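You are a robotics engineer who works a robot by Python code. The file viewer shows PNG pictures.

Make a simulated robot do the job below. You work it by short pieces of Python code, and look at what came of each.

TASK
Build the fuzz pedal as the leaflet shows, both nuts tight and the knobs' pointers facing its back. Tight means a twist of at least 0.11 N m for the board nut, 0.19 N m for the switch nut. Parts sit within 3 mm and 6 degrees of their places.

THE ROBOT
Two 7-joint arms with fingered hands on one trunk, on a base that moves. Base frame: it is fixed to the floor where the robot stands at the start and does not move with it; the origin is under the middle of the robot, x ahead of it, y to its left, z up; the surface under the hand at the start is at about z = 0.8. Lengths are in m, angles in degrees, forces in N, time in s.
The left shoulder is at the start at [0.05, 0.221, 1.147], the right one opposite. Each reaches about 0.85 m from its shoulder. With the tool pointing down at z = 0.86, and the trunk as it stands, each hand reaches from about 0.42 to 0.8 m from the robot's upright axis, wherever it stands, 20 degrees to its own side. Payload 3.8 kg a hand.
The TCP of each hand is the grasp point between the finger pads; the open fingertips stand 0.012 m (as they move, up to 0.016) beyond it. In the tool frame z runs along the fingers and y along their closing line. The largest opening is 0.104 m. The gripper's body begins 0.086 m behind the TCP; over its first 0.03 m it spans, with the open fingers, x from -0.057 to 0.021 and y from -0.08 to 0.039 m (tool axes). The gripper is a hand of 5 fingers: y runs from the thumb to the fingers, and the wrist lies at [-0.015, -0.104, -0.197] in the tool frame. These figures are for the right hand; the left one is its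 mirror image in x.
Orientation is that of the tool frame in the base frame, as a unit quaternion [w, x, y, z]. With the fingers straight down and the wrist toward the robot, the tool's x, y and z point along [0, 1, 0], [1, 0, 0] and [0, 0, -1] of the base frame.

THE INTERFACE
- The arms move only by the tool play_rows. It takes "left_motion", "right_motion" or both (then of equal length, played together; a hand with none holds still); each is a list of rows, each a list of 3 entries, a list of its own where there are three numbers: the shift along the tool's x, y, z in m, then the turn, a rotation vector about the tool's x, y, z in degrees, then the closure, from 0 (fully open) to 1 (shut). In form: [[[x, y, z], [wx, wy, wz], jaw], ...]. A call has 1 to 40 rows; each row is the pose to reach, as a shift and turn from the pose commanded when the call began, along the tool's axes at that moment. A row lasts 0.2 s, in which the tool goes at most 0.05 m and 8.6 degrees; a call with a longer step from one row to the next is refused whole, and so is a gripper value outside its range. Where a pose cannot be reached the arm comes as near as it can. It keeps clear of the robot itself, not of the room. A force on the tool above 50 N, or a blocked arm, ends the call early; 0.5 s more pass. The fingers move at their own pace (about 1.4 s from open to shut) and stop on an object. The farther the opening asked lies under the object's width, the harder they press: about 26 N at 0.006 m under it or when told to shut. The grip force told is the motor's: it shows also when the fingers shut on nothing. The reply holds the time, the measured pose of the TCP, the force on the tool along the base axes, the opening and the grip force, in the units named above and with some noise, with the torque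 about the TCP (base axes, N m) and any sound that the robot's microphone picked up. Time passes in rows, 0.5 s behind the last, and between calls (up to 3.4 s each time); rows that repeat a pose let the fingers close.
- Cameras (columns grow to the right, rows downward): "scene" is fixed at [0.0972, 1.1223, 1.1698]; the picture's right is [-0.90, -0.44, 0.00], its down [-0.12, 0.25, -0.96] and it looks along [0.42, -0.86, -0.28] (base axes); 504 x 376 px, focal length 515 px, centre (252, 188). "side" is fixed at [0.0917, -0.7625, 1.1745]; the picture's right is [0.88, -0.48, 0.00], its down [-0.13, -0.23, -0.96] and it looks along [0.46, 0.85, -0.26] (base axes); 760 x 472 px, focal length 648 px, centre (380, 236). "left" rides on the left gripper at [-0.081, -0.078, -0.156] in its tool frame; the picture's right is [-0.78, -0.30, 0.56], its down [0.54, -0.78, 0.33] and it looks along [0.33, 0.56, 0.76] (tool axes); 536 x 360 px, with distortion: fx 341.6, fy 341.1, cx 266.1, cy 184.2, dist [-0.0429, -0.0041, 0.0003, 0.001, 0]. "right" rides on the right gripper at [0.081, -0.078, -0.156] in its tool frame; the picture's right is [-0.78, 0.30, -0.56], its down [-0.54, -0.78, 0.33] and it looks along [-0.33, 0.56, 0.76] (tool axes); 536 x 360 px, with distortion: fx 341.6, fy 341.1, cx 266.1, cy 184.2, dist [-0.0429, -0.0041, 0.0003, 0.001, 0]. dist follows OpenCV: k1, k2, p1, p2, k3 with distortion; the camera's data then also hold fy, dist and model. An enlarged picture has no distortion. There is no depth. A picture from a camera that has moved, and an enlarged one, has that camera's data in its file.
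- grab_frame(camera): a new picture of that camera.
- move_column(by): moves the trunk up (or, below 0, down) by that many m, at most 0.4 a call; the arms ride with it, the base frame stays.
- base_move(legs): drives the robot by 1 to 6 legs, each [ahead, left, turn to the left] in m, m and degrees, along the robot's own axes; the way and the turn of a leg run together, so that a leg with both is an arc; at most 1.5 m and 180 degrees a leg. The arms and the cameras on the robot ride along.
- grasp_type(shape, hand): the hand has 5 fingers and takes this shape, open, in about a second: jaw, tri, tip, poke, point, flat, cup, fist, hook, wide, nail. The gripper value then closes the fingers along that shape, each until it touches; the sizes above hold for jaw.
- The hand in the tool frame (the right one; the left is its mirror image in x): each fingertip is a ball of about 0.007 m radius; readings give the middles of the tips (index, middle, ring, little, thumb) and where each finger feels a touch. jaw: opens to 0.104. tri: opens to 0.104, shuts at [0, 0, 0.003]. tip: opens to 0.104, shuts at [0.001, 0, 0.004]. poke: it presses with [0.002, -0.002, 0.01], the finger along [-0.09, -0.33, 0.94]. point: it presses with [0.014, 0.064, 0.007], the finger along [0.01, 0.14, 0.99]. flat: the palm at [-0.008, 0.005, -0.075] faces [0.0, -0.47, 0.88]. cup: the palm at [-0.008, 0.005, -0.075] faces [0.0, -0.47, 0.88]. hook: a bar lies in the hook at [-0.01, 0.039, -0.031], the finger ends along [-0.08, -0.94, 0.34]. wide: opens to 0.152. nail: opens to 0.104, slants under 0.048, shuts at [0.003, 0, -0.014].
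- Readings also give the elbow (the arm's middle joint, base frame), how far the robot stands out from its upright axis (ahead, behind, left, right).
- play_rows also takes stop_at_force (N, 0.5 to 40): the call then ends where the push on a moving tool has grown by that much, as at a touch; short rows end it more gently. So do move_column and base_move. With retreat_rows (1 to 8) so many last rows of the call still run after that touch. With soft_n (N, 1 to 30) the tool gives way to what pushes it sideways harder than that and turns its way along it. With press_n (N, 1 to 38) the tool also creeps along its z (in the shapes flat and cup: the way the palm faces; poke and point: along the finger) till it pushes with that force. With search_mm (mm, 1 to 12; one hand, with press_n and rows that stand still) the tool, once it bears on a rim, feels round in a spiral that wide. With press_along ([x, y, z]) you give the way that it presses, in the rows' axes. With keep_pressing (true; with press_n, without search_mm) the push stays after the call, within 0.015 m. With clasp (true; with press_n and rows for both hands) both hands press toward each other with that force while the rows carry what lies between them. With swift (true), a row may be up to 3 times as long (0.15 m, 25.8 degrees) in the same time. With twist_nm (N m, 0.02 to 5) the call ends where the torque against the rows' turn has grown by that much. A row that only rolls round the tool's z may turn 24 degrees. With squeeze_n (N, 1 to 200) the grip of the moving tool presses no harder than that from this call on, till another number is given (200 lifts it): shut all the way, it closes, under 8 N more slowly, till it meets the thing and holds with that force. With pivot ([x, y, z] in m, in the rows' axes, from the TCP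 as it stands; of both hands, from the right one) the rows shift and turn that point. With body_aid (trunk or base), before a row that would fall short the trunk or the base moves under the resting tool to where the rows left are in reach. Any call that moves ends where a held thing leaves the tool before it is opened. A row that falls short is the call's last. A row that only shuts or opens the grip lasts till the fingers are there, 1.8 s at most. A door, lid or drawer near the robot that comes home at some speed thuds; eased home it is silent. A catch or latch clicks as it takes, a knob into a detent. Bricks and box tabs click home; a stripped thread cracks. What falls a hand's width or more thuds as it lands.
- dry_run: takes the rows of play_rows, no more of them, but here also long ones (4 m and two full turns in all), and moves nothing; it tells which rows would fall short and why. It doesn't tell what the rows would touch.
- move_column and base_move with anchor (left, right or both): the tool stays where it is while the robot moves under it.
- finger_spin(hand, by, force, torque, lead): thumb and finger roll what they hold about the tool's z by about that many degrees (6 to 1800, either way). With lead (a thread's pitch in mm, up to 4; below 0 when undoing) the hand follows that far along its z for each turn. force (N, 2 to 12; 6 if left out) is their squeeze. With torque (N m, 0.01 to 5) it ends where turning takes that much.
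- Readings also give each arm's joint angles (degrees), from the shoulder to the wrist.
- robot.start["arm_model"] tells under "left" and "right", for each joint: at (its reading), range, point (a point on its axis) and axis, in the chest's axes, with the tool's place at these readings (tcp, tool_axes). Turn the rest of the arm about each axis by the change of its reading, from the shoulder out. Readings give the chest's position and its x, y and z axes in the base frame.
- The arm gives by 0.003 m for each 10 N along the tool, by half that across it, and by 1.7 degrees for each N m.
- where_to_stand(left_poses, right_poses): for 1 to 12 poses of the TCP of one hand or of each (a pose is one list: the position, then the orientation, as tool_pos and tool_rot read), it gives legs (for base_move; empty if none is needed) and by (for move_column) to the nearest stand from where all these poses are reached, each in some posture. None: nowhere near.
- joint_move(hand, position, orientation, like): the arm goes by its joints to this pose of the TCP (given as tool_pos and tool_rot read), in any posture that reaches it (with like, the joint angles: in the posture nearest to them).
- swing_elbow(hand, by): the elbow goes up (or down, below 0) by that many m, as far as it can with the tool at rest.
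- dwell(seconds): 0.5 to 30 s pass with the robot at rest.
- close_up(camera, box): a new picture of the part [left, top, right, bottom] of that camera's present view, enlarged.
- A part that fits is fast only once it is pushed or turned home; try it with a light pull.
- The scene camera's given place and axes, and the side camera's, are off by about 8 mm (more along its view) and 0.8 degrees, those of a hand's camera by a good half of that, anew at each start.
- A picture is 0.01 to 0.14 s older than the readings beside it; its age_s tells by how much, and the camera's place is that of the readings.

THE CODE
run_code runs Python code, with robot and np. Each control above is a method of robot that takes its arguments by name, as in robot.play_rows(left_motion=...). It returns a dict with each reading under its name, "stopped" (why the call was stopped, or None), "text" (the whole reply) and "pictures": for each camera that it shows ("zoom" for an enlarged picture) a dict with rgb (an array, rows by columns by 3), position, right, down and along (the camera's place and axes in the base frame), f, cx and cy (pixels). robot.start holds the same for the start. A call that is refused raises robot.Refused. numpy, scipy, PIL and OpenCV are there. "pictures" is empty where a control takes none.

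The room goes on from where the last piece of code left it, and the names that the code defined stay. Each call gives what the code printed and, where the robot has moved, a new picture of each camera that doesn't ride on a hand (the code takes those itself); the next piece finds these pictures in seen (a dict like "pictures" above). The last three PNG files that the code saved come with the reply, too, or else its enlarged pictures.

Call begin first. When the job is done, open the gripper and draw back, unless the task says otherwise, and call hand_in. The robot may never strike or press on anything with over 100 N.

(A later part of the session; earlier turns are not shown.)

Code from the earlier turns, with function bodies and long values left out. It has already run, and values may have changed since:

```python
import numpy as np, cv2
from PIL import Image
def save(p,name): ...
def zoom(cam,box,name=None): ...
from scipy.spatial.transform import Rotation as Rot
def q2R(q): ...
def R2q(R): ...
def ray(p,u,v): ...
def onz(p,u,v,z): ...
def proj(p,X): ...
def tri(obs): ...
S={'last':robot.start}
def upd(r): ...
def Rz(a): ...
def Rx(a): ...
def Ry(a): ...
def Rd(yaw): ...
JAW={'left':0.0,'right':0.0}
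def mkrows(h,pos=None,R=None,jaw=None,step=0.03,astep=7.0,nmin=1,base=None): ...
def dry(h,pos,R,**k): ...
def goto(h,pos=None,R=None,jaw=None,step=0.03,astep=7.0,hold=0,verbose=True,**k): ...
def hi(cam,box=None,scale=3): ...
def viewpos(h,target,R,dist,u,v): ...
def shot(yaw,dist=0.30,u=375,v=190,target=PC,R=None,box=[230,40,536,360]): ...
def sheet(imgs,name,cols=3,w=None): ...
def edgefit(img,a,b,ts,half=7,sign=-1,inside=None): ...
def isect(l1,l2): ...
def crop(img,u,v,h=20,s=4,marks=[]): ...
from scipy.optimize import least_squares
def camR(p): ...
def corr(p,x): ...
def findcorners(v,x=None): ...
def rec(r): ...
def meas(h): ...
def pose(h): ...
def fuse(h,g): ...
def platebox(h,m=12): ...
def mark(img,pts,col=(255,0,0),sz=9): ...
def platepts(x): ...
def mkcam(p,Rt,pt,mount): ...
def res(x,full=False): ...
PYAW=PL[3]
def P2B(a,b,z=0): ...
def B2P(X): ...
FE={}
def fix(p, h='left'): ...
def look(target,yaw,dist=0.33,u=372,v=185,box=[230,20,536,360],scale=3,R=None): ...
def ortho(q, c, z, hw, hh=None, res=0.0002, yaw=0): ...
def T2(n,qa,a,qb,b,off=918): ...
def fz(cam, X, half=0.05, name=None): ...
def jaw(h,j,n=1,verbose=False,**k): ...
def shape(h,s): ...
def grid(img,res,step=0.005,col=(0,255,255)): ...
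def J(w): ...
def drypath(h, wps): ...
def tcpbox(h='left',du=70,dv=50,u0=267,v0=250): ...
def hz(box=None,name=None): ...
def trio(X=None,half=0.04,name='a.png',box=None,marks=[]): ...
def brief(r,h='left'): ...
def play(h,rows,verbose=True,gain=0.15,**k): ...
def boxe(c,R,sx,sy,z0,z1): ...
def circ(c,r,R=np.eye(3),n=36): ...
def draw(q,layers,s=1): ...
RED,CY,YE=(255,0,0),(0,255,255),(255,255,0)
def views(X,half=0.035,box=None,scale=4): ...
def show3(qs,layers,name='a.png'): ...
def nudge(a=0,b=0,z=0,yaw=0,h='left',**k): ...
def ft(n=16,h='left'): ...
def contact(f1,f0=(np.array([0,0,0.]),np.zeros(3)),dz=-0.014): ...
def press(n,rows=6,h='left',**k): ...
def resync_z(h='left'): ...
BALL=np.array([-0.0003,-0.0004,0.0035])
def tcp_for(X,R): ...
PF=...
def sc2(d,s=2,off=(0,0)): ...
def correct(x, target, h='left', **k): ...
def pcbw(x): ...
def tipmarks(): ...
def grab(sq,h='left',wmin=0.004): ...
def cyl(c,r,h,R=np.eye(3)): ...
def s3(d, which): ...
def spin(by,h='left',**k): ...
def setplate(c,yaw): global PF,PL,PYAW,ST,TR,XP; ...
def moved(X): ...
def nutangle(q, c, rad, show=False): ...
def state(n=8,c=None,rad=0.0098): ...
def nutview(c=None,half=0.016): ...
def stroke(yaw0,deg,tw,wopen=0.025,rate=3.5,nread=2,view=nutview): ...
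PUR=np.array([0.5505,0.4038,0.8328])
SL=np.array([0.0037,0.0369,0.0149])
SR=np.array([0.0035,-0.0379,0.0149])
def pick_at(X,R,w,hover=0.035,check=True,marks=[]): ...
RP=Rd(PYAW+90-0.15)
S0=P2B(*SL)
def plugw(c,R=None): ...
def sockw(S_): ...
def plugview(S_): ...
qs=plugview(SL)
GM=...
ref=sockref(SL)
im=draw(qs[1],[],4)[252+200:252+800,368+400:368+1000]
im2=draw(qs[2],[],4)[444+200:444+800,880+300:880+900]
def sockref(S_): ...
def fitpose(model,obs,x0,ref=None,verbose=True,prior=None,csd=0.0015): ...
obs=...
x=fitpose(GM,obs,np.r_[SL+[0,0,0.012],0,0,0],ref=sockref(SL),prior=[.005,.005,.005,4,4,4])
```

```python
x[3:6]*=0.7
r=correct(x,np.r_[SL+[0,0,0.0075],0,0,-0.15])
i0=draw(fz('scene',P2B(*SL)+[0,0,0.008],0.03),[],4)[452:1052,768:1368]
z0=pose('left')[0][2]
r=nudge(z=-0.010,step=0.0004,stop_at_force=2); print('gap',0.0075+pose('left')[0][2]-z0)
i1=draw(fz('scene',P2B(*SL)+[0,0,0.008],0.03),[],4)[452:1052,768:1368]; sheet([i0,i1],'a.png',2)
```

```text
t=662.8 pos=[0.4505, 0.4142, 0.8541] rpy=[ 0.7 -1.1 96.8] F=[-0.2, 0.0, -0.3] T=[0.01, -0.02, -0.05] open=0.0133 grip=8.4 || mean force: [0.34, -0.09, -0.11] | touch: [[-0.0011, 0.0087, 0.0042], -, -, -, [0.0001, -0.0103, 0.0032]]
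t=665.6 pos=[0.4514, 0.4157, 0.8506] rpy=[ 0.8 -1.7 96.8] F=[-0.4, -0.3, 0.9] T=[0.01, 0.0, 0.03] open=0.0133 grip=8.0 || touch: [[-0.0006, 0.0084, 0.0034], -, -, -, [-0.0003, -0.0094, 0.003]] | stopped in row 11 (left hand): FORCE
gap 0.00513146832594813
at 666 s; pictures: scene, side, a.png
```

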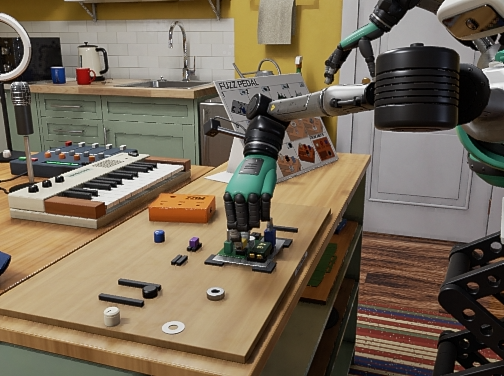

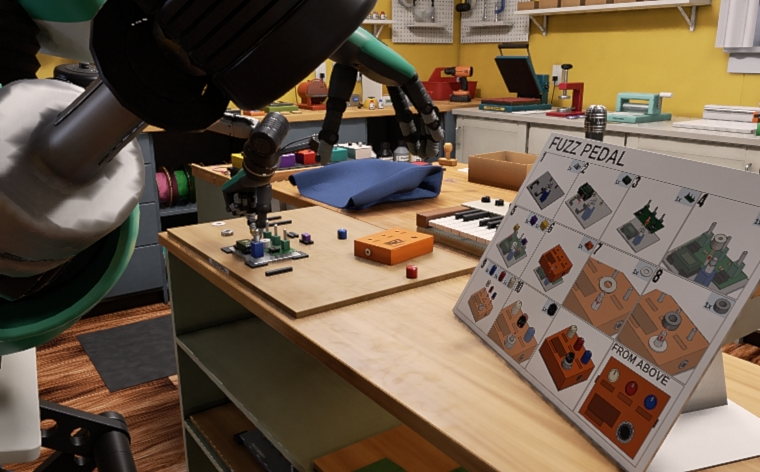

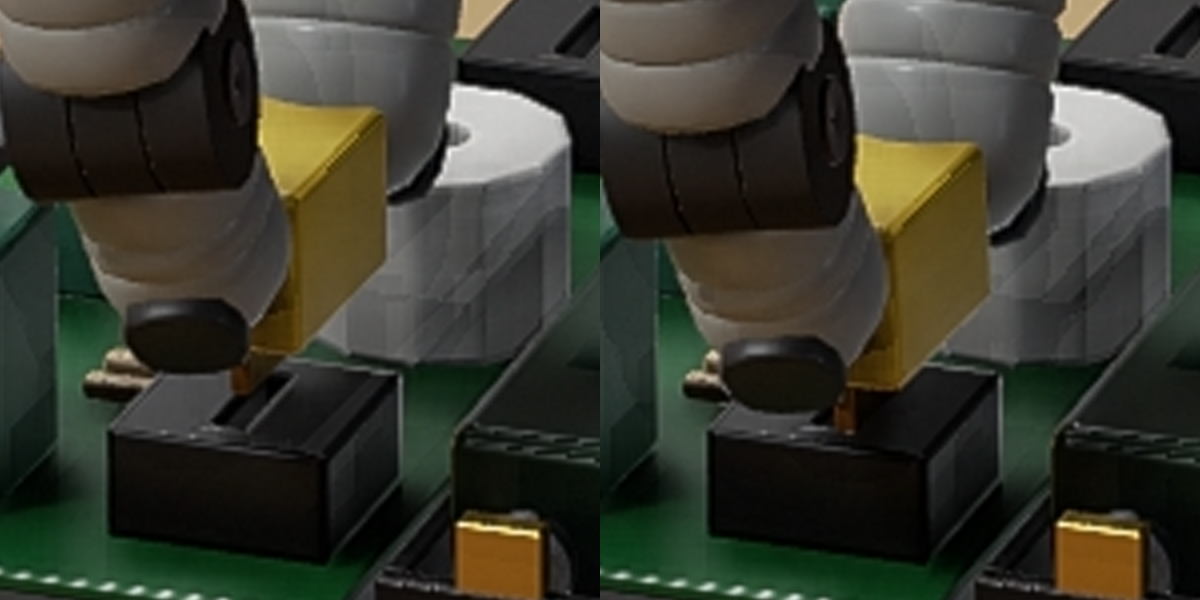

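```python
r=nudge(z=0.002,step=0.001,verbose=False)
r=nudge(0.0008,-0.0002,0,hold=2,verbose=False)
i0=draw(fz('scene',P2B(*SL)+[0,0,0.008],0.03),[],4)[452:1052,768:1368]
r=nudge(z=-0.009,step=0.0004,stop_at_force=2); print('gap',0.0075+pose('left')[0][2]-z0)
i1=draw(fz('scene',P2B(*SL)+[0,0,0.008],0.03),[],4)[452:1052,768:1368]; sheet([i0,i1],'a.png',2)
```

```text
t=671.7 pos=[0.4518, 0.4153, 0.8457] rpy=[ 0.8 -1.7 96.8] F=[-0.7, 0.4, 1.9] T=[0.02, -0.01, 0.03] open=0.0134 grip=8.1 || touch: [[-0.0011, 0.0085, 0.0033], -, -, -, [0.0002, -0.0104, 0.0036]] | heard: snap | stopped in row 21 (left hand): FORCE
gap 0.00023146832594811428
at 672 s; pictures: scene, side, a.png
```

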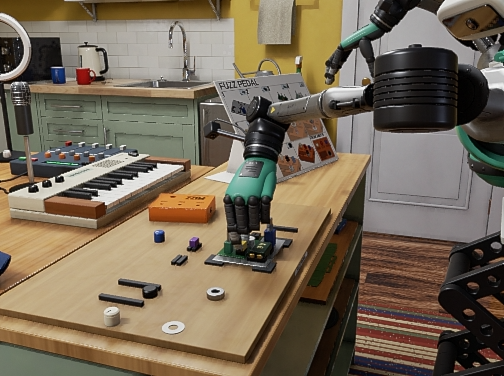

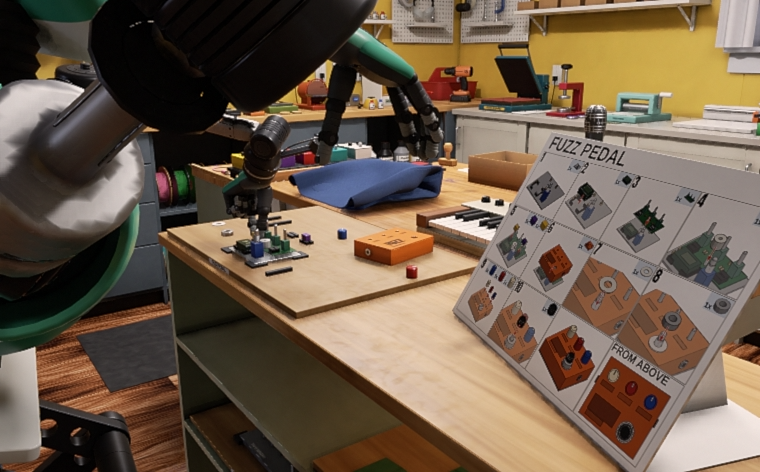

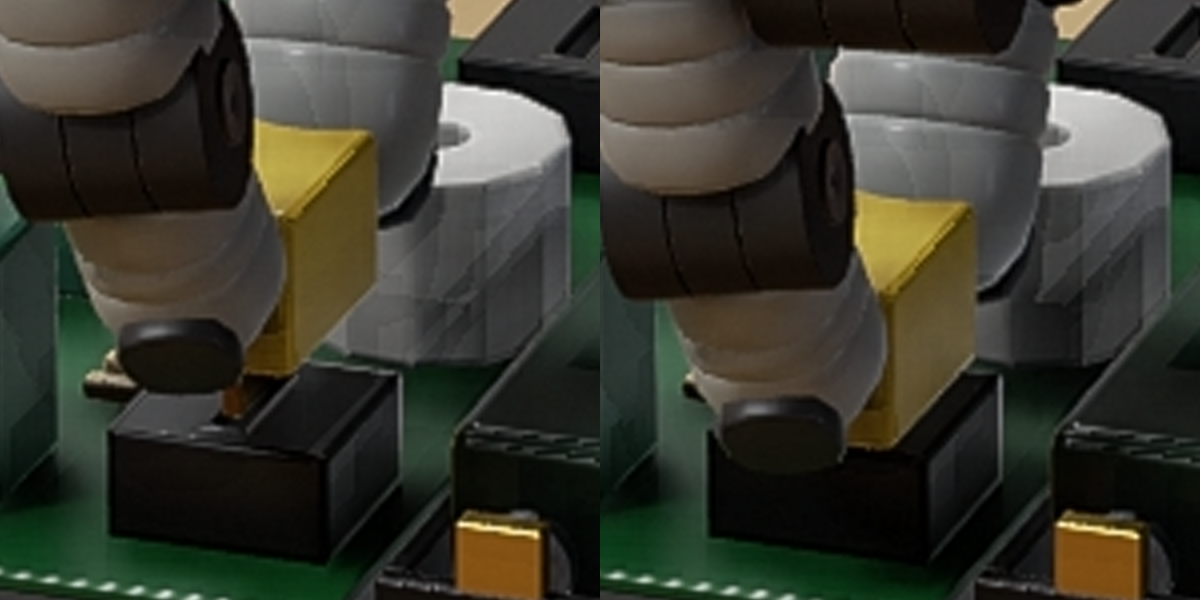

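```python
r=nudge(z=-0.002,step=0.0005,hold=3)
r=nudge(z=0.0035,step=0.0005,hold=3)
r=nudge(z=-0.001,step=0.0005,hold=1,verbose=False)
r=jaw('left',J(0.024),2,verbose=True)
r=nudge(z=0.04,step=0.004,stop_at_force=2.5); r=nudge(z=0.035,step=0.015,verbose=False)
b=fz('scene',P2B(*SL)+[0,0,0.008],0.03); c=fz('side',P2B(*SL)+[0,0,0.008],0.03); L=[(plugw(P2B(*SL)),RED)]; sheet([draw(b,L,2)[126:626,184:824],draw(c,L,2)[222:722,440:1080]],'b.png',2)
RG=Rd(97.3)@Ry(15); GP=PUR-[0,0,0.0035]
r=pick_at(GP,RG,0.029,marks=[PUR])
```

```text
t=673.2 pos=[0.4518, 0.4151, 0.8452] rpy=[ 0.8 -1.7 96.8] F=[-0.1, 2.1, 4.5] T=[0.01, 0.02, -0.01] open=0.0134 grip=8.5 || mean force: [-0.57, 1.51, 4.26] | touch: [[-0.0009, 0.0074, 0.0045], -, -, -, [-0.0002, -0.0109, 0.0026]]
t=675.3 pos=[0.4518, 0.4136, 0.8465] rpy=[ 0.8 -1.7 96.8] F=[-1.1, 0.6, -1.4] T=[0.05, -0.02, 0.01] open=0.0125 grip=8.1 || mean force: [-0.73, 0.27, -1.59] | touch: [[-0.0014, 0.0081, 0.0039], -, -, -, [-0.0006, -0.0101, 0.0029]]
t=677.9 pos=[0.4515, 0.4139, 0.846] rpy=[ 0.8 -1.7 96.8] F=[-0.6, 0.5, -0.1] T=[-0.01, 0.02, 0.01] open=0.0255 grip=0.0 || mean force: [-0.28, 0.22, 0.1]
t=680.4 pos=[0.4516, 0.4144, 0.8865] rpy=[ 0.8 -1.7 96.8] F=[0.3, 0.1, 0.6] T=[-0.02, 0.0, -0.02] open=0.0255 grip=0.0
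t=687.5 pos=[0.551, 0.4039, 0.8323] rpy=[14.7  0.2 97.1] F=[0.2, -0.4, -0.4] T=[-0.02, 0.01, -0.01] open=0.0288 grip=0.2
at 688 s; pictures: scene, side, b.png, a.png
```

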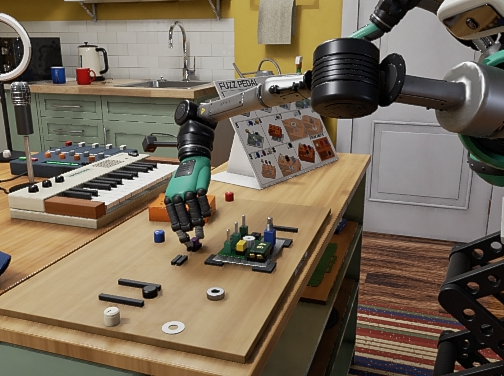

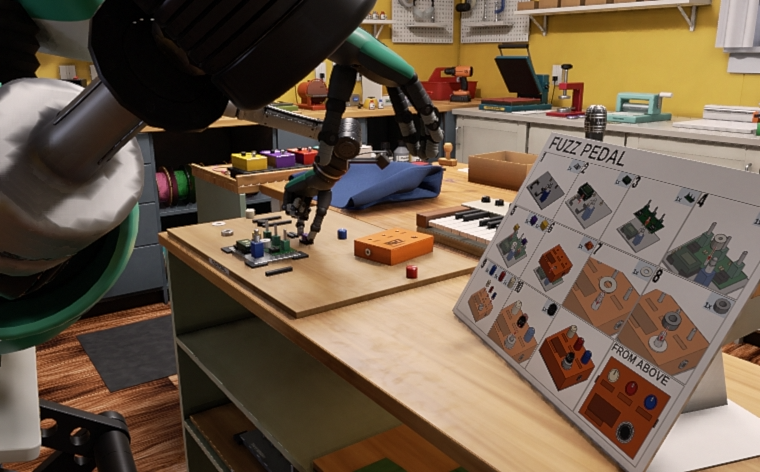

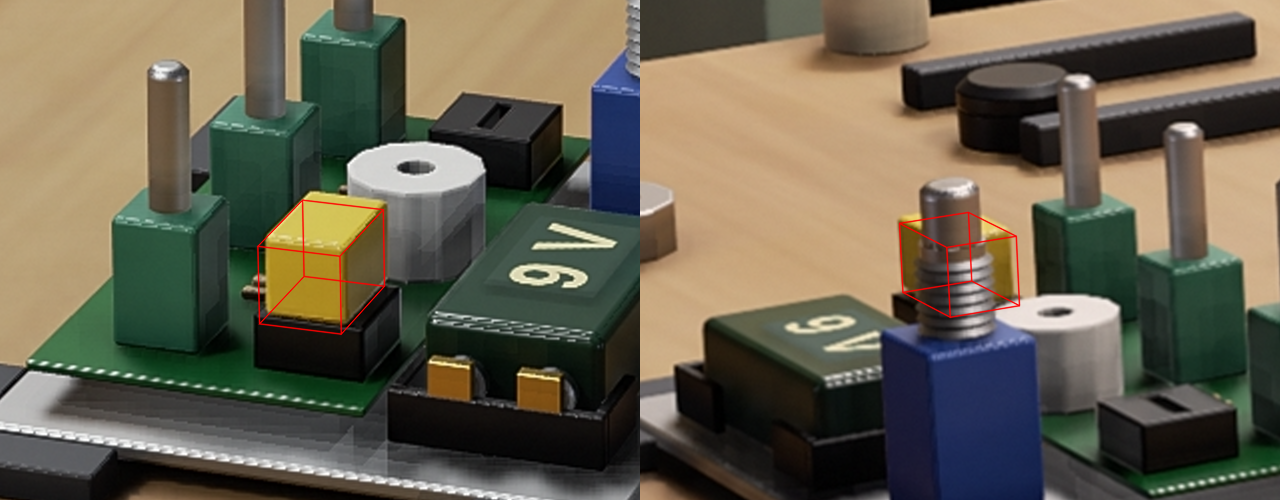

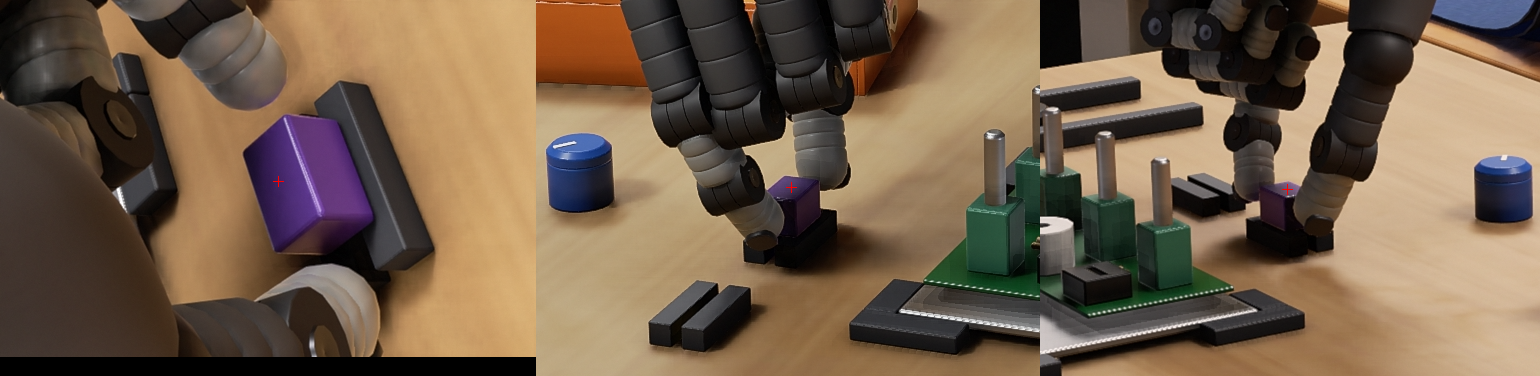

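```python
r=nudge(0,-0.0004,0,hold=1,verbose=False)
grab(8)
r=nudge(z=0.015,step=0.003,stop_at_force=4,verbose=False); r=nudge(z=0.055,step=0.015,verbose=False)
RP=Rd(PYAW+90-0.15)@Ry(15); S0=P2B(*SR)
r=goto('left',tcp_for(S0+[0,0,0.07],RP),RP,step=0.012,verbose=False)
r=goto('left',tcp_for(S0+[0,0,0.04],RP),step=0.008,stop_at_force=2,verbose=False)
r=goto('left',tcp_for(S0+[0,0,0.008+0.011],RP),step=0.002,stop_at_force=2,hold=2)
def plugview(S_):
    S0=P2B(*S_); qs=(fix(hi('left',[225,195,365,300],6)),fz('scene',S0+[0,0,0.008],0.03),fz('side',S0+[0,0,0.008],0.03))
    save(qs[0],'h.png'); sheet([draw(qs[1],[],4)[452:1052,768:1368],draw(qs[2],[],4)[644:1244,1220:1820]],'a.png',2); return qs
qs=plugview(SR)
```

```text
t=689.9 pos=[0.5514, 0.4037, 0.832] rpy=[14.7  0.2 97.2] F=[0.0, -1.1, -0.2] T=[0.01, 0.0, 0.0] open=0.0172 grip=8.0 || mean force: [0.2, -0.15, 0.04] | touch: [[0.0008, 0.0091, 0.0027], -, -, -, [-0.0005, -0.01, 0.0027]]
[-0.0004, 0.0139, 0.0036] [0.0003, -0.0145, 0.0024]
t=699.4 pos=[0.4618, 0.3389, 0.856] rpy=[15.1  0.1 96.8] F=[-0.2, -0.8, -0.1] T=[0.01, 0.03, -0.01] open=0.0172 grip=8.0 || mean force: [-0.08, 0.33, 0.16] | touch: [[0.0007, 0.0091, 0.0032], -, -, -, [-0.0006, -0.009, 0.0023]]
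at 699 s; pictures: scene, side, h.png, a.png
```

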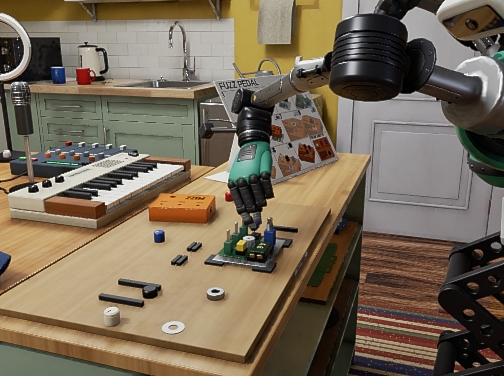

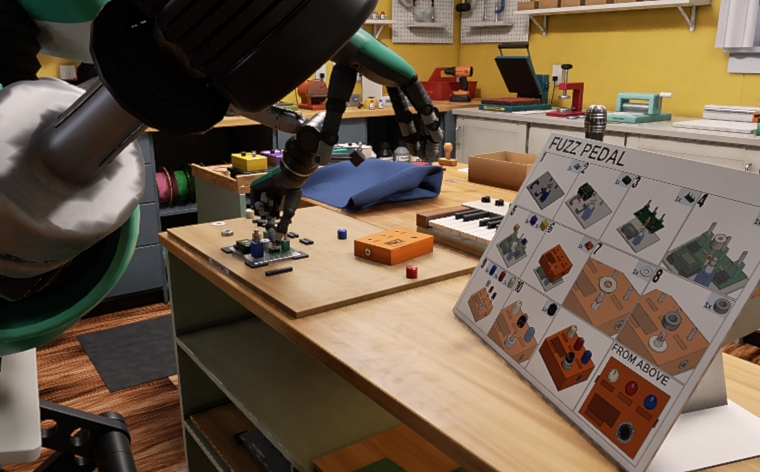

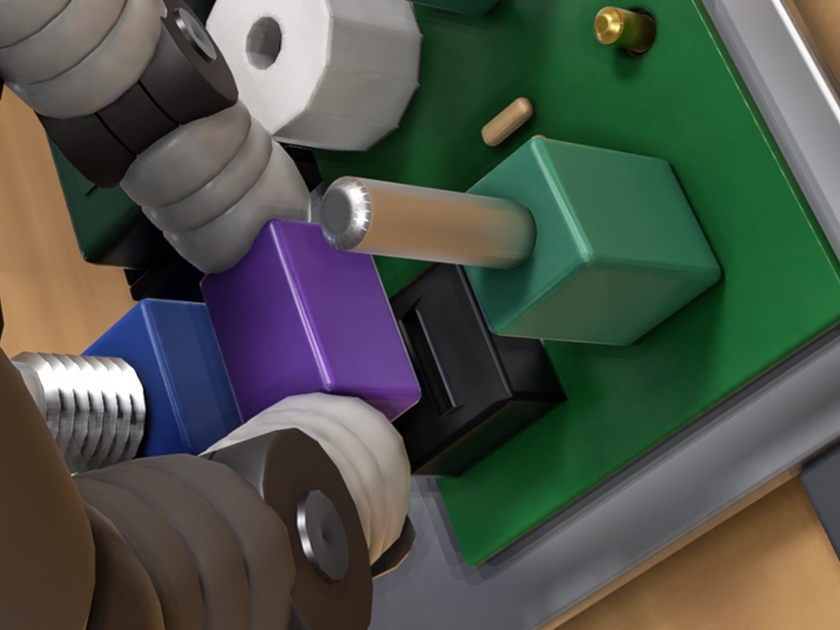

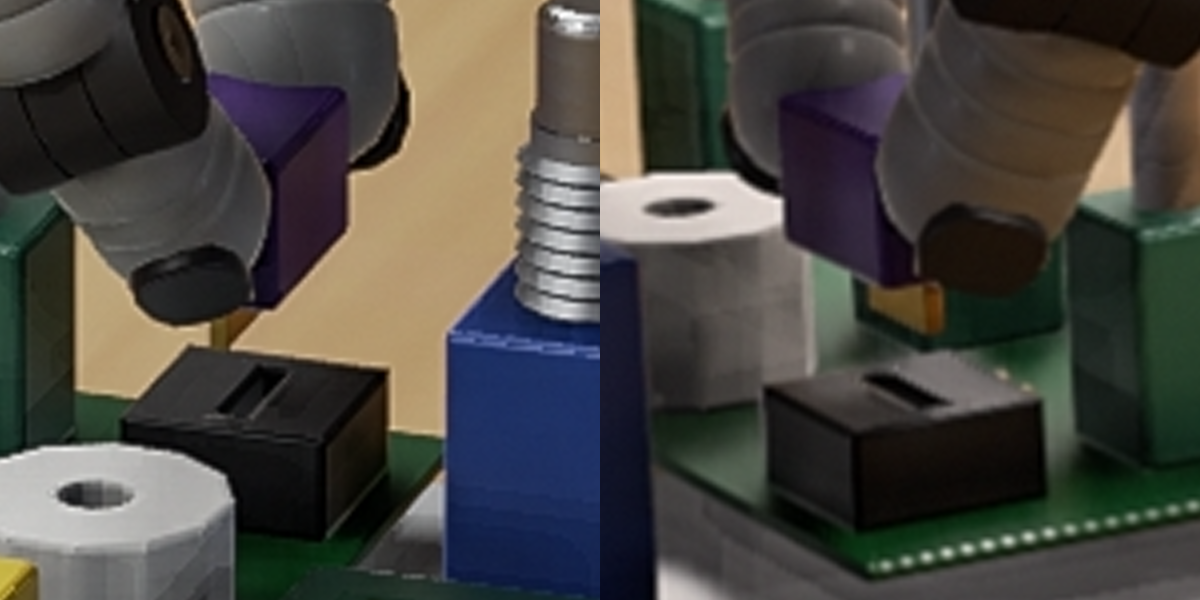

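```python
obs=[(qs[0],dict(tBL=(272,219),tBR=(330,392),bBR=(422,397),tFL=(199,281)),dict(stBR=(513,399),sbBR=(568,399),slot=(428,359)),2.5),
(qs[1],sc2(dict(bFL=(273,308),tFL=(273,168),tFR=(348,89),bFR=(348,226)),4,(768,452)),sc2(dict(stBL=(121,417),stFL=(322,440),stFR=(389,369),stBR=(191,346),sbFL=(323,540),slot=(253,392)),4,(768,452)),0.8),
(qs[2],sc2(dict(tFL=(778,98),bFL=(784,236),bFR=(884,284)),4,(620,644)),sc2(dict(stFL=(763,383),stFR=(857,435),stBR=(1042,399),sbFR=(859,529),slot=(907,390)),4,(620,644)),0.8)]
x=fitpose(GM,obs,np.r_[SR+[0,0,0.012],0,0,0],ref=sockref(SR),prior=[.005,.005,.005,4,4,4]); print(x[:3]-SR)
x[3:6]*=0.6
r=correct(x,np.r_[SR+[0,0,0.007],0,0,-0.15])
qs=plugview(SR)
```

```text
pos mm [  4.63 -36.98  24.96] rot [-1.17 -1.16 -0.81] sd [0.15 0.19 0.14] [0.56 0.76 0.5 ] cam [ 1.6  1.  -0.6 -0.   0.5 -0.2  0.1 -0.4 -0.4] rms 0.63 max 1.7
[0.0011 0.0009 0.011 ]
t=700.5 pos=[0.4629, 0.338, 0.8508] rpy=[15.7 -0.7 97.3] F=[0.7, -0.1, 0.0] T=[-0.02, 0.06, -0.01] open=0.0172 grip=7.7 || mean force: [-0.05, -0.09, -0.63] | touch: [[0.0004, 0.0091, 0.0024], -, -, -, [0.0002, -0.0098, 0.002]]
at 701 s; pictures: scene, side, h.png, a.png
```

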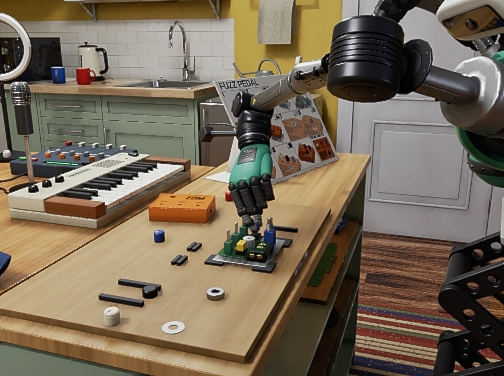

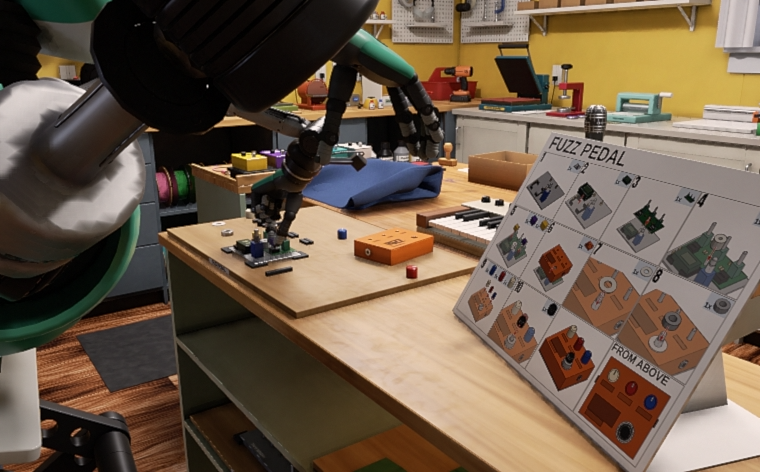

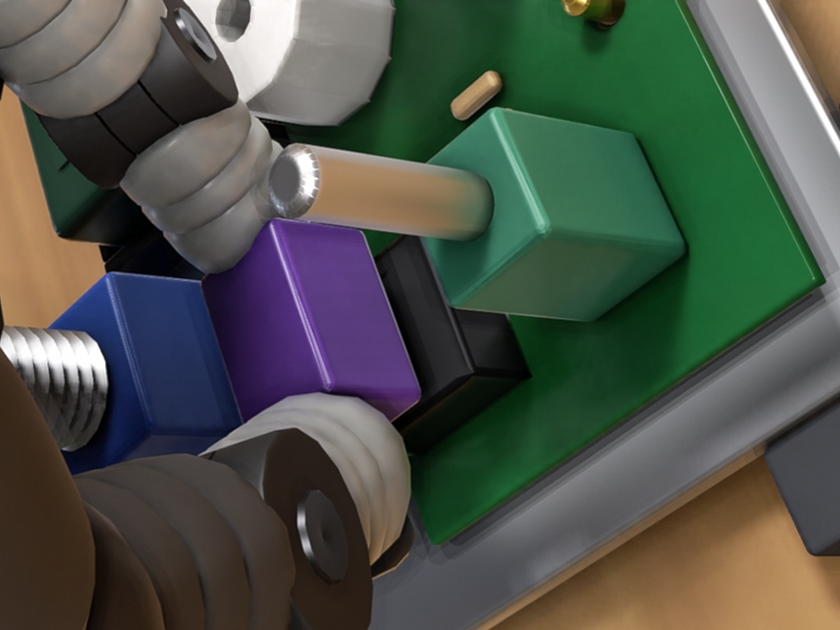

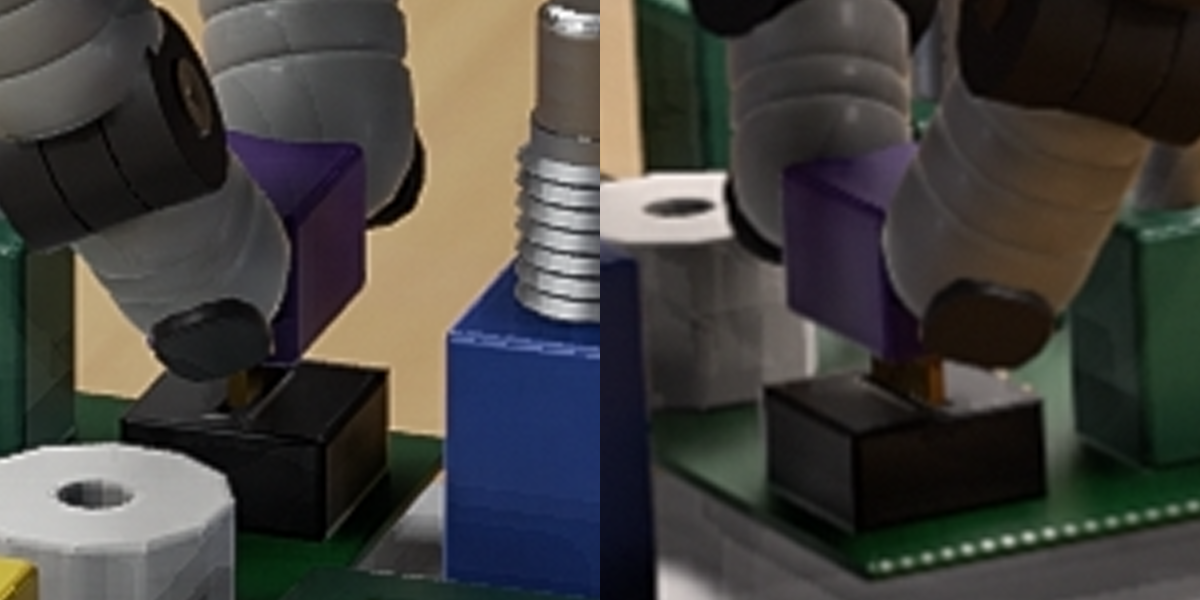

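```python
z0=pose('left')[0][2]
r=nudge(z=-0.009,step=0.0004,stop_at_force=2); print('gap',0.007+pose('left')[0][2]-z0)
sheet([draw(fz('scene',P2B(*SR)+[0,0,0.008],0.03),[],4)[452:1052,768:1368],draw(fz('side',P2B(*SR)+[0,0,0.008],0.03),[],4)[644:1244,1220:1820]],'a.png',2)
```

```text
t=705.0 pos=[0.4608, 0.3396, 0.8452] rpy=[15.7 -0.7 97.3] F=[1.0, 1.6, 2.2] T=[-0.02, -0.02, 0.0] open=0.0167 grip=8.2 || touch: [[0.0002, 0.0105, 0.0023], -, -, -, [-0.0004, -0.008, 0.0018]] | heard: snap | stopped in row 20 (left hand): FORCE
gap 0.0007014137333083426
at 705 s; pictures: scene, side, a.png
```

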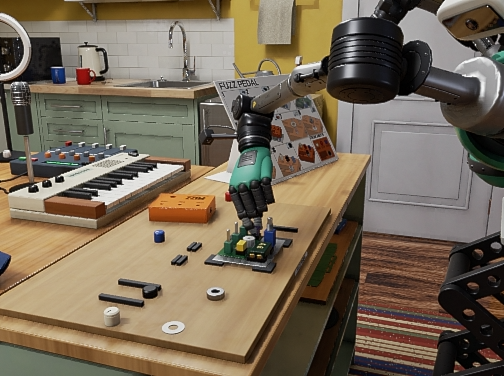

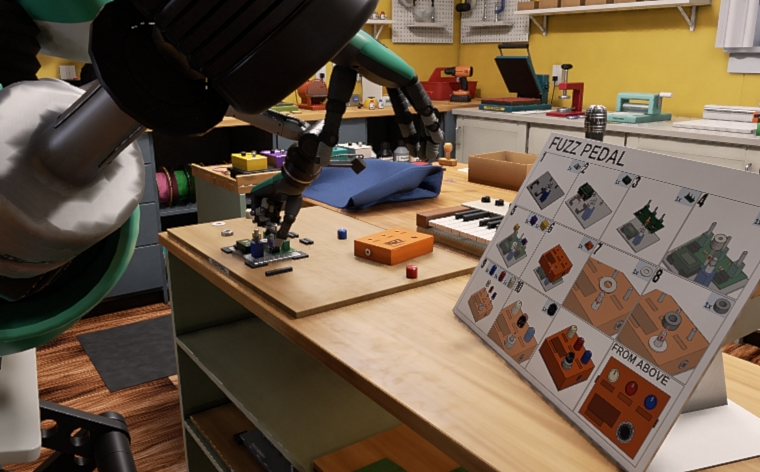

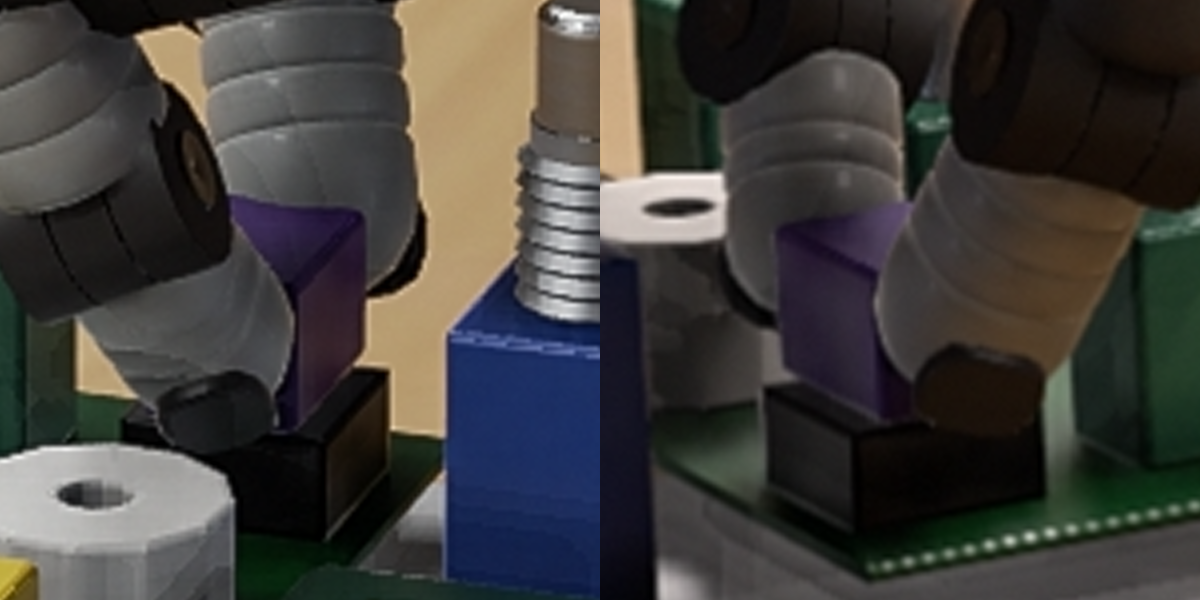

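```python
r=nudge(0.0002,0.0005,-0.0025,step=0.0005,hold=3)
i0=draw(fz('side',P2B(*SR)+[0,0,0.008],0.03),[],4)[644:1244,1220:1820]
r=nudge(z=0.004,step=0.0005,hold=3)
i1=draw(fz('side',P2B(*SR)+[0,0,0.008],0.03),[],4)[644:1244,1220:1820]
r=nudge(z=-0.001,step=0.0005,hold=1,verbose=False)
r=jaw('left',J(0.024),2,verbose=True)
r=nudge(z=0.04,step=0.004,stop_at_force=2.5); r=nudge(z=0.04,step=0.015,verbose=False)
i2=draw(fz('side',P2B(*SR)+[0,0,0.008],0.03),[],4)[644:1244,1220:1820]; sheet([i0,i1,i2],'a.png',3,1350)
b=fz('scene',P2B(0,0,0.015),0.06); Image.fromarray(draw(b,[],2)).save('b.png')
```

```text
t=706.8 pos=[0.4606, 0.3391, 0.8445] rpy=[15.6 -0.6 97.2] F=[0.6, -1.2, 5.9] T=[0.02, -0.01, 0.03] open=0.0171 grip=7.8 || mean force: [0.57, -1.05, 5.1] | touch: [[0.0004, 0.0095, 0.003], -, -, -, [0.0005, -0.0083, 0.0026]]
t=709.1 pos=[0.4614, 0.3391, 0.8461] rpy=[15.7 -0.7 97.3] F=[-0.9, -0.5, -1.3] T=[0.0, -0.01, -0.04] open=0.0166 grip=8.1 || mean force: [-0.01, -0.31, -1.36] | touch: [[0.0005, 0.0084, 0.0025], -, -, -, [-0.0001, -0.0094, 0.0034]]
t=711.3 pos=[0.4618, 0.3389, 0.8456] rpy=[15.7 -0.7 97.3] F=[-0.8, -0.2, -0.3] T=[-0.03, -0.02, -0.07] open=0.0247 grip=0.1 || mean force: [0.06, 0.01, 0.18]
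t=713.7 pos=[0.463, 0.3395, 0.8853] rpy=[15.7 -0.7 97.3] F=[-0.2, 0.0, -0.3] T=[0.0, -0.03, -0.01] open=0.025 grip=0.0
at 715 s; pictures: scene, side, a.png, b.png
```

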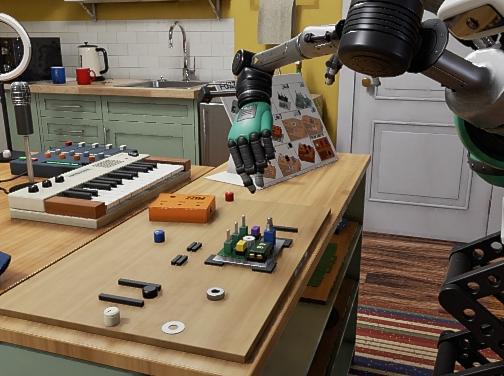

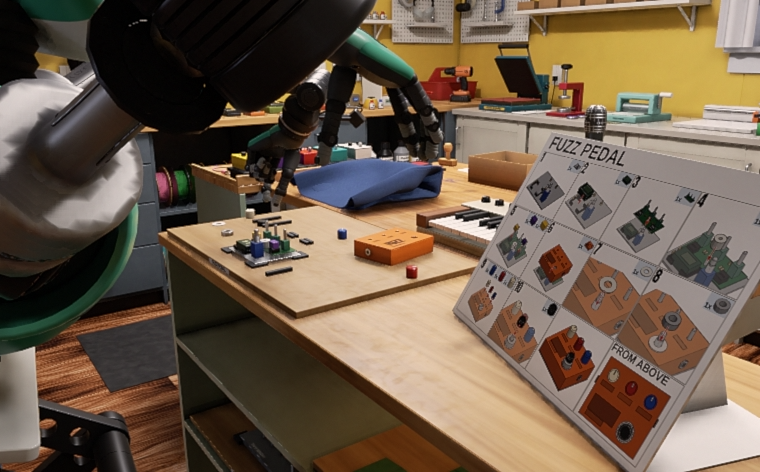

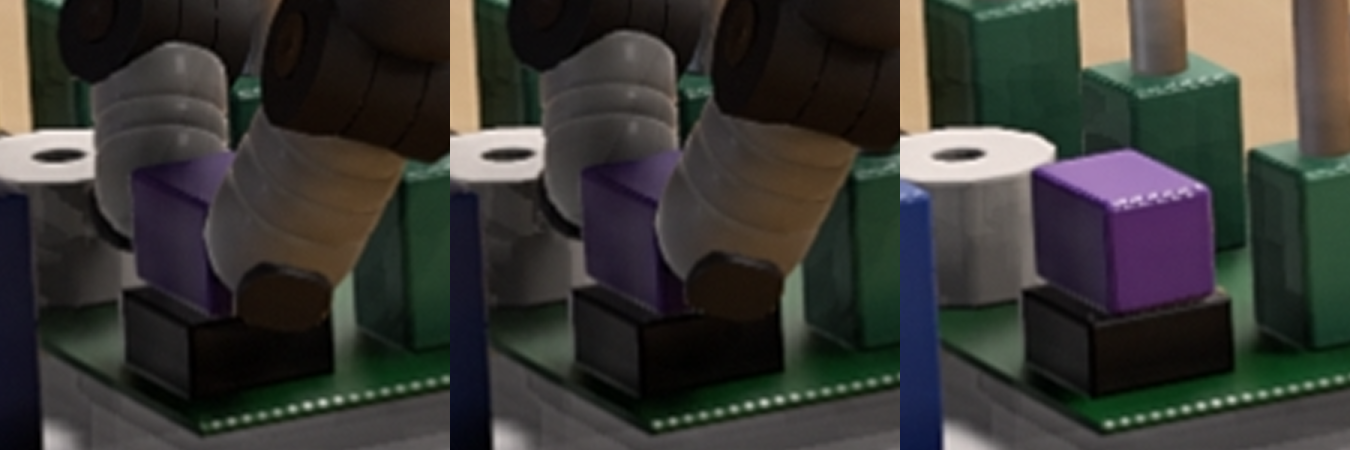

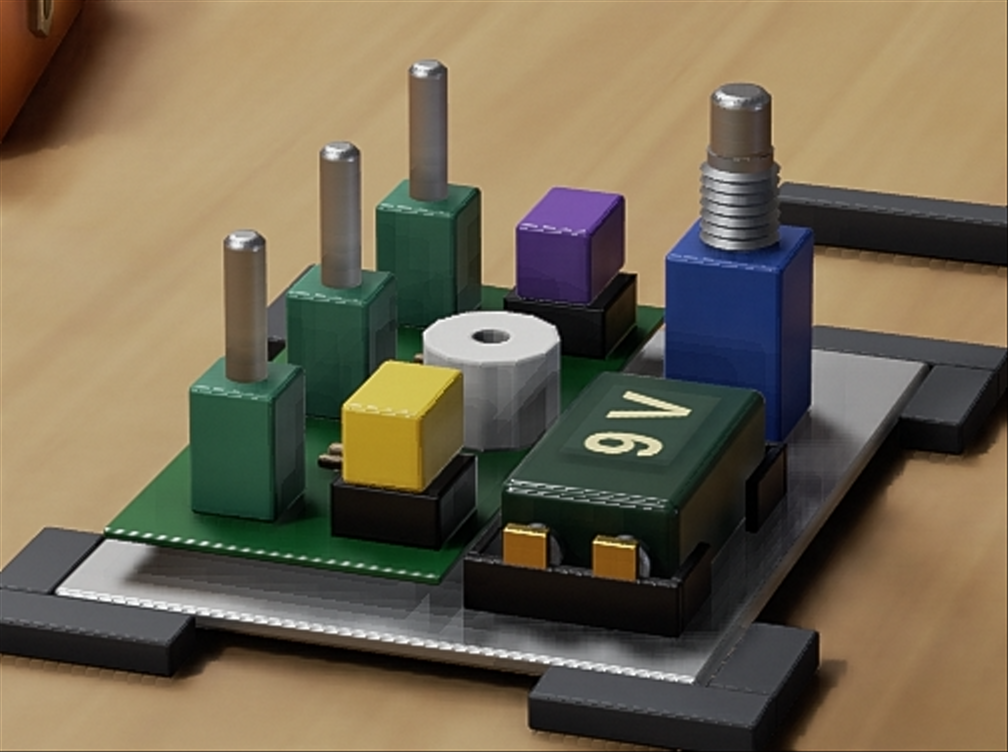

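```python
r=goto('left',(0.52,0.32,0.98),Rd(60),verbose=False); shape('left','tri')
SHC=moved((FE['sh_FR']+FE['sh_BL'])/2); SHC[2]=0.8465; print(SHC)
K=[look(SHC,y,0.31,375,185,box=[255,60,520,320],scale=3) for y in (105,45)]
sheet([grid(ortho(q,SHC,0.8465,0.07,0.055,0.0002,109),0.0002) for q in K],'a.png',2)
```

```text
[0.6688 0.2569 0.8465]
t=720.6 pos=[0.6309, 0.1859, 0.966] rpy=[ -0.1   0.2 104.6] F=[-0.2, - [0.3625, 0.222, 1.1401] None
t=728.5 pos=[0.5869, 0.2543, 0.9659] rpy=[ 0.  -0.1 45. ] F=[0.3, 0.9, [0.2738, 0.4099, 1.175] None
at 733 s; pictures: scene, side, a.png
```

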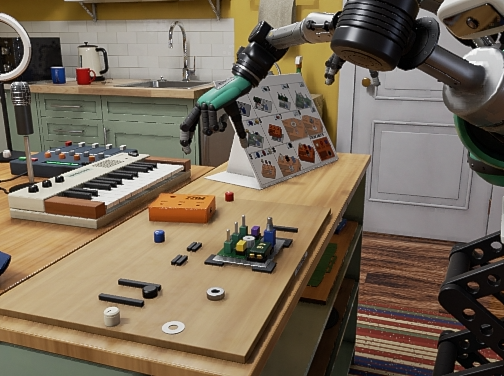

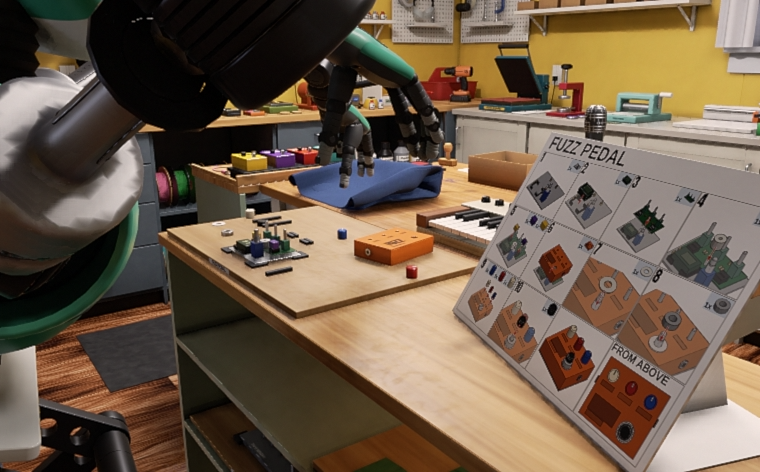

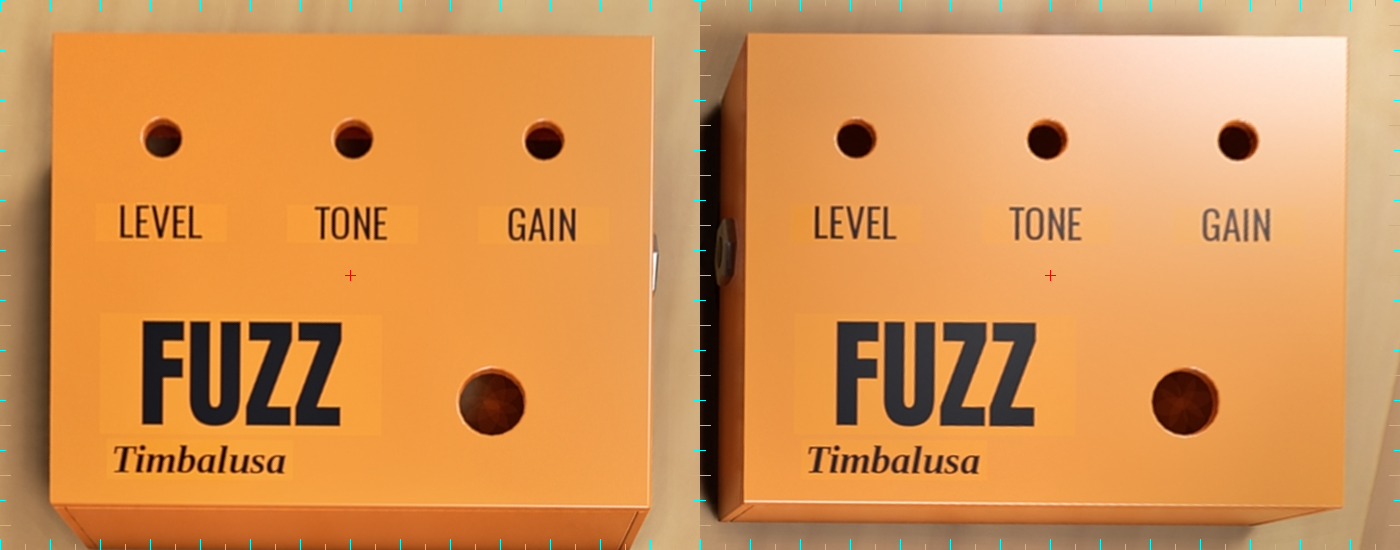

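```python
SHC=SHC+Rz(109)@np.array([0.001,0.0002,0]); YS=108.6; RG=Rd(YS)
print(S['last']['left_joint angles'],S['last']['left_fingertips'])
GS=SHC-[0,0,0.012]+[0,0,0.0035]
print(drypath('left',[(GS+[0,0,0.09],Rd(80)),(GS+[0,0,0.07],RG),(GS,RG),(GS+[0,0,0.1],RG),(np.array([0.58,0.3,0.94]),Rd(60)),(P2B(0,0,0.12),Rd(PYAW)),(P2B(0,0,0.025),Rd(PYAW))]))
r=goto('left',GS+[0,0,0.06],RG,step=0.015,astep=5,hold=1); print(r['left_joint angles'],r['left_elbow'])
r=goto('left',GS+[0,0,0.025],step=0.008,stop_at_force=2.5,hold=1)
a,b,c=trio(SHC,half=0.085,box=[150,100,450,360],marks=tipmarks())
```

```text
[139.4, 44.5, -119.2, 98.1, 77.1, -86.2, 94.0] [[-0.0091, 0.0575, 0.0022], [0.0091, 0.059, 0.0038], [0.0252, -0.0071, -0.0562], [0.0368, -0.0078, -0.0619], [0.0002, -0.0592, 0.0019]]
every row is in reach
t=738.4 pos=[0.669, 0.2572, 0.8974] rpy=[ -1.2   0.4 108.2] F=[0.0, 0.9, -0.2] T=[0.0, -0.01, 0.0] open=0.0963 grip=0.1
[113.0, 3.0, -121.0, 20.3, 89.4, -106.7, 118.5] [0.3754, 0.2118, 1.0793]
t=740.6 pos=[0.6675, 0.2583, 0.8635] rpy=[ -1.1   0.4 108.2] F=[0.0, -0.3, 1.0] T=[0.0, 0.04, -0.02] open=0.0963 grip=0.0
at 743 s; pictures: scene, side, a.png
```

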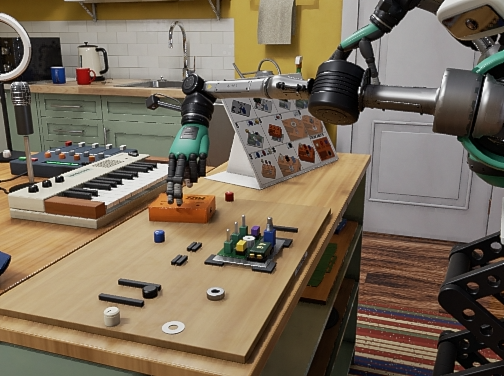

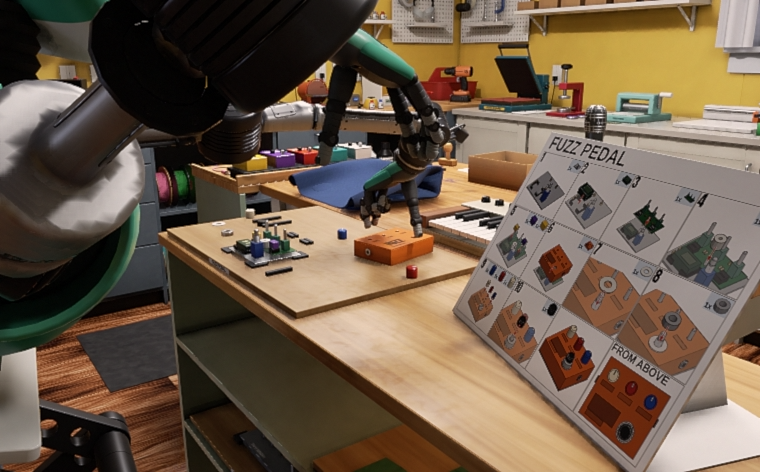

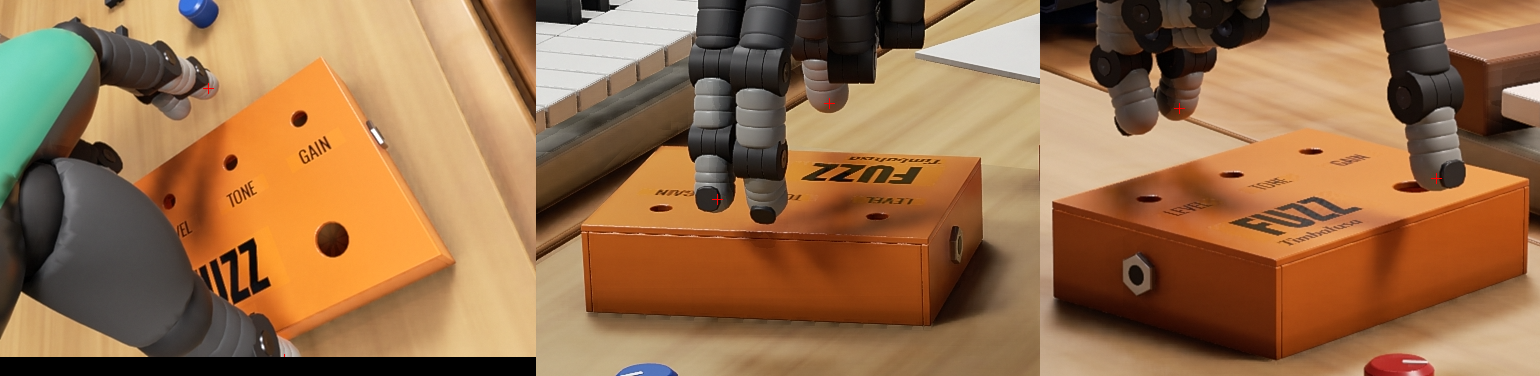

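```python
print(S['last']['left_fingertips'],JAW)
r=nudge(z=0.025,step=0.008)
for sh in ('tri','jaw','wide'):
    r=shape('left',sh); print(sh,r['left_opening'],r['left_fingertips'])
    r=jaw('left',0.0,3); print('  ',r['left_opening'],r['left_fingertips'])
for j in (0.2,0.25):
    r=jaw('left',j,2); print(j,r['left_opening'],r['left_fingertips'])
a,b,c=trio(SHC+[0,0,0.03],half=0.085,box=[150,100,450,360])
```

```text
[[-0.0091, 0.0575, 0.0022], [0.0091, 0.059, 0.0038], [0.0252, -0.0071, -0.0562], [0.0368, -0.0078, -0.0619], [0.0002, -0.0592, 0.0019]] {'left': 0.0, 'right': 0.0}
t=745.9 pos=[0.6682, 0.2589, 0.8884] rpy=[ -1.1   0.4 108.2] F=[1.0, 0.2, -0.1] T=[0.02, 0.01, 0.01] open=0.0963 grip=0.0
tri 0.0963 [[-0.0091, 0.0575, 0.0022], [0.0091, 0.059, 0.0038], [0.0252, -0.0071, -0.0562], [0.0368, -0.0078, -0.0619], [0.0002, -0.0592, 0.0019]]
   0.0963 [[-0.0091, 0.0575, 0.0022], [0.0091, 0.059, 0.0038], [0.0252, -0.0071, -0.0562], [0.0368, -0.0078, -0.0619], [0.0002, -0.0592, 0.0019]]
jaw 0.0979 [[-0.0055, 0.0585, 0.0034], [0.0112, 0.0589, 0.0041], [0.0267, 0.0505, 0.0023], [0.0427, 0.0476, -0.0155], [0.0002, -0.0592, 0.0019]]
   0.0979 [[-0.0055, 0.0585, 0.0034], [0.0112, 0.0589, 0.0041], [0.0272, 0.0587, 0.0009], [0.0436, 0.0556, -0.0178], [0.0002, -0.0592, 0.0019]]
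wide 0.1516 [[-0.0059, 0.0819, -0.0141], [0.0107, 0.0819, -0.0121], [0.0271, 0.0807, -0.0145], [0.0447, 0.0753, -0.0343], [-0.0021, -0.0823, -0.0144]]
   0.1519 [[-0.0062, 0.0819, -0.0151], [0.0114, 0.0832, -0.0137], [0.0286, 0.0826, -0.0163], [0.0459, 0.0782, -0.0376], [-0.0004, -0.0835, -0.0154]]
0.2 0.122 [[-0.0058, 0.0671, -0.0019], [0.0104, 0.0672, -0.0011], [0.0269, 0.0683, -0.0054], [0.0429, 0.0641, -0.0244], [-0.0007, -0.0682, -0.0043]]
0.25 0.1159 [[-0.0062, 0.0628, 0.0002], [0.0108, 0.0642, 0.0021], [0.0265, 0.0646, -0.0018], [0.0429, 0.0619, -0.0205], [0.0006, -0.0644, -0.0011]]
at 755 s; pictures: scene, side, a.png
```

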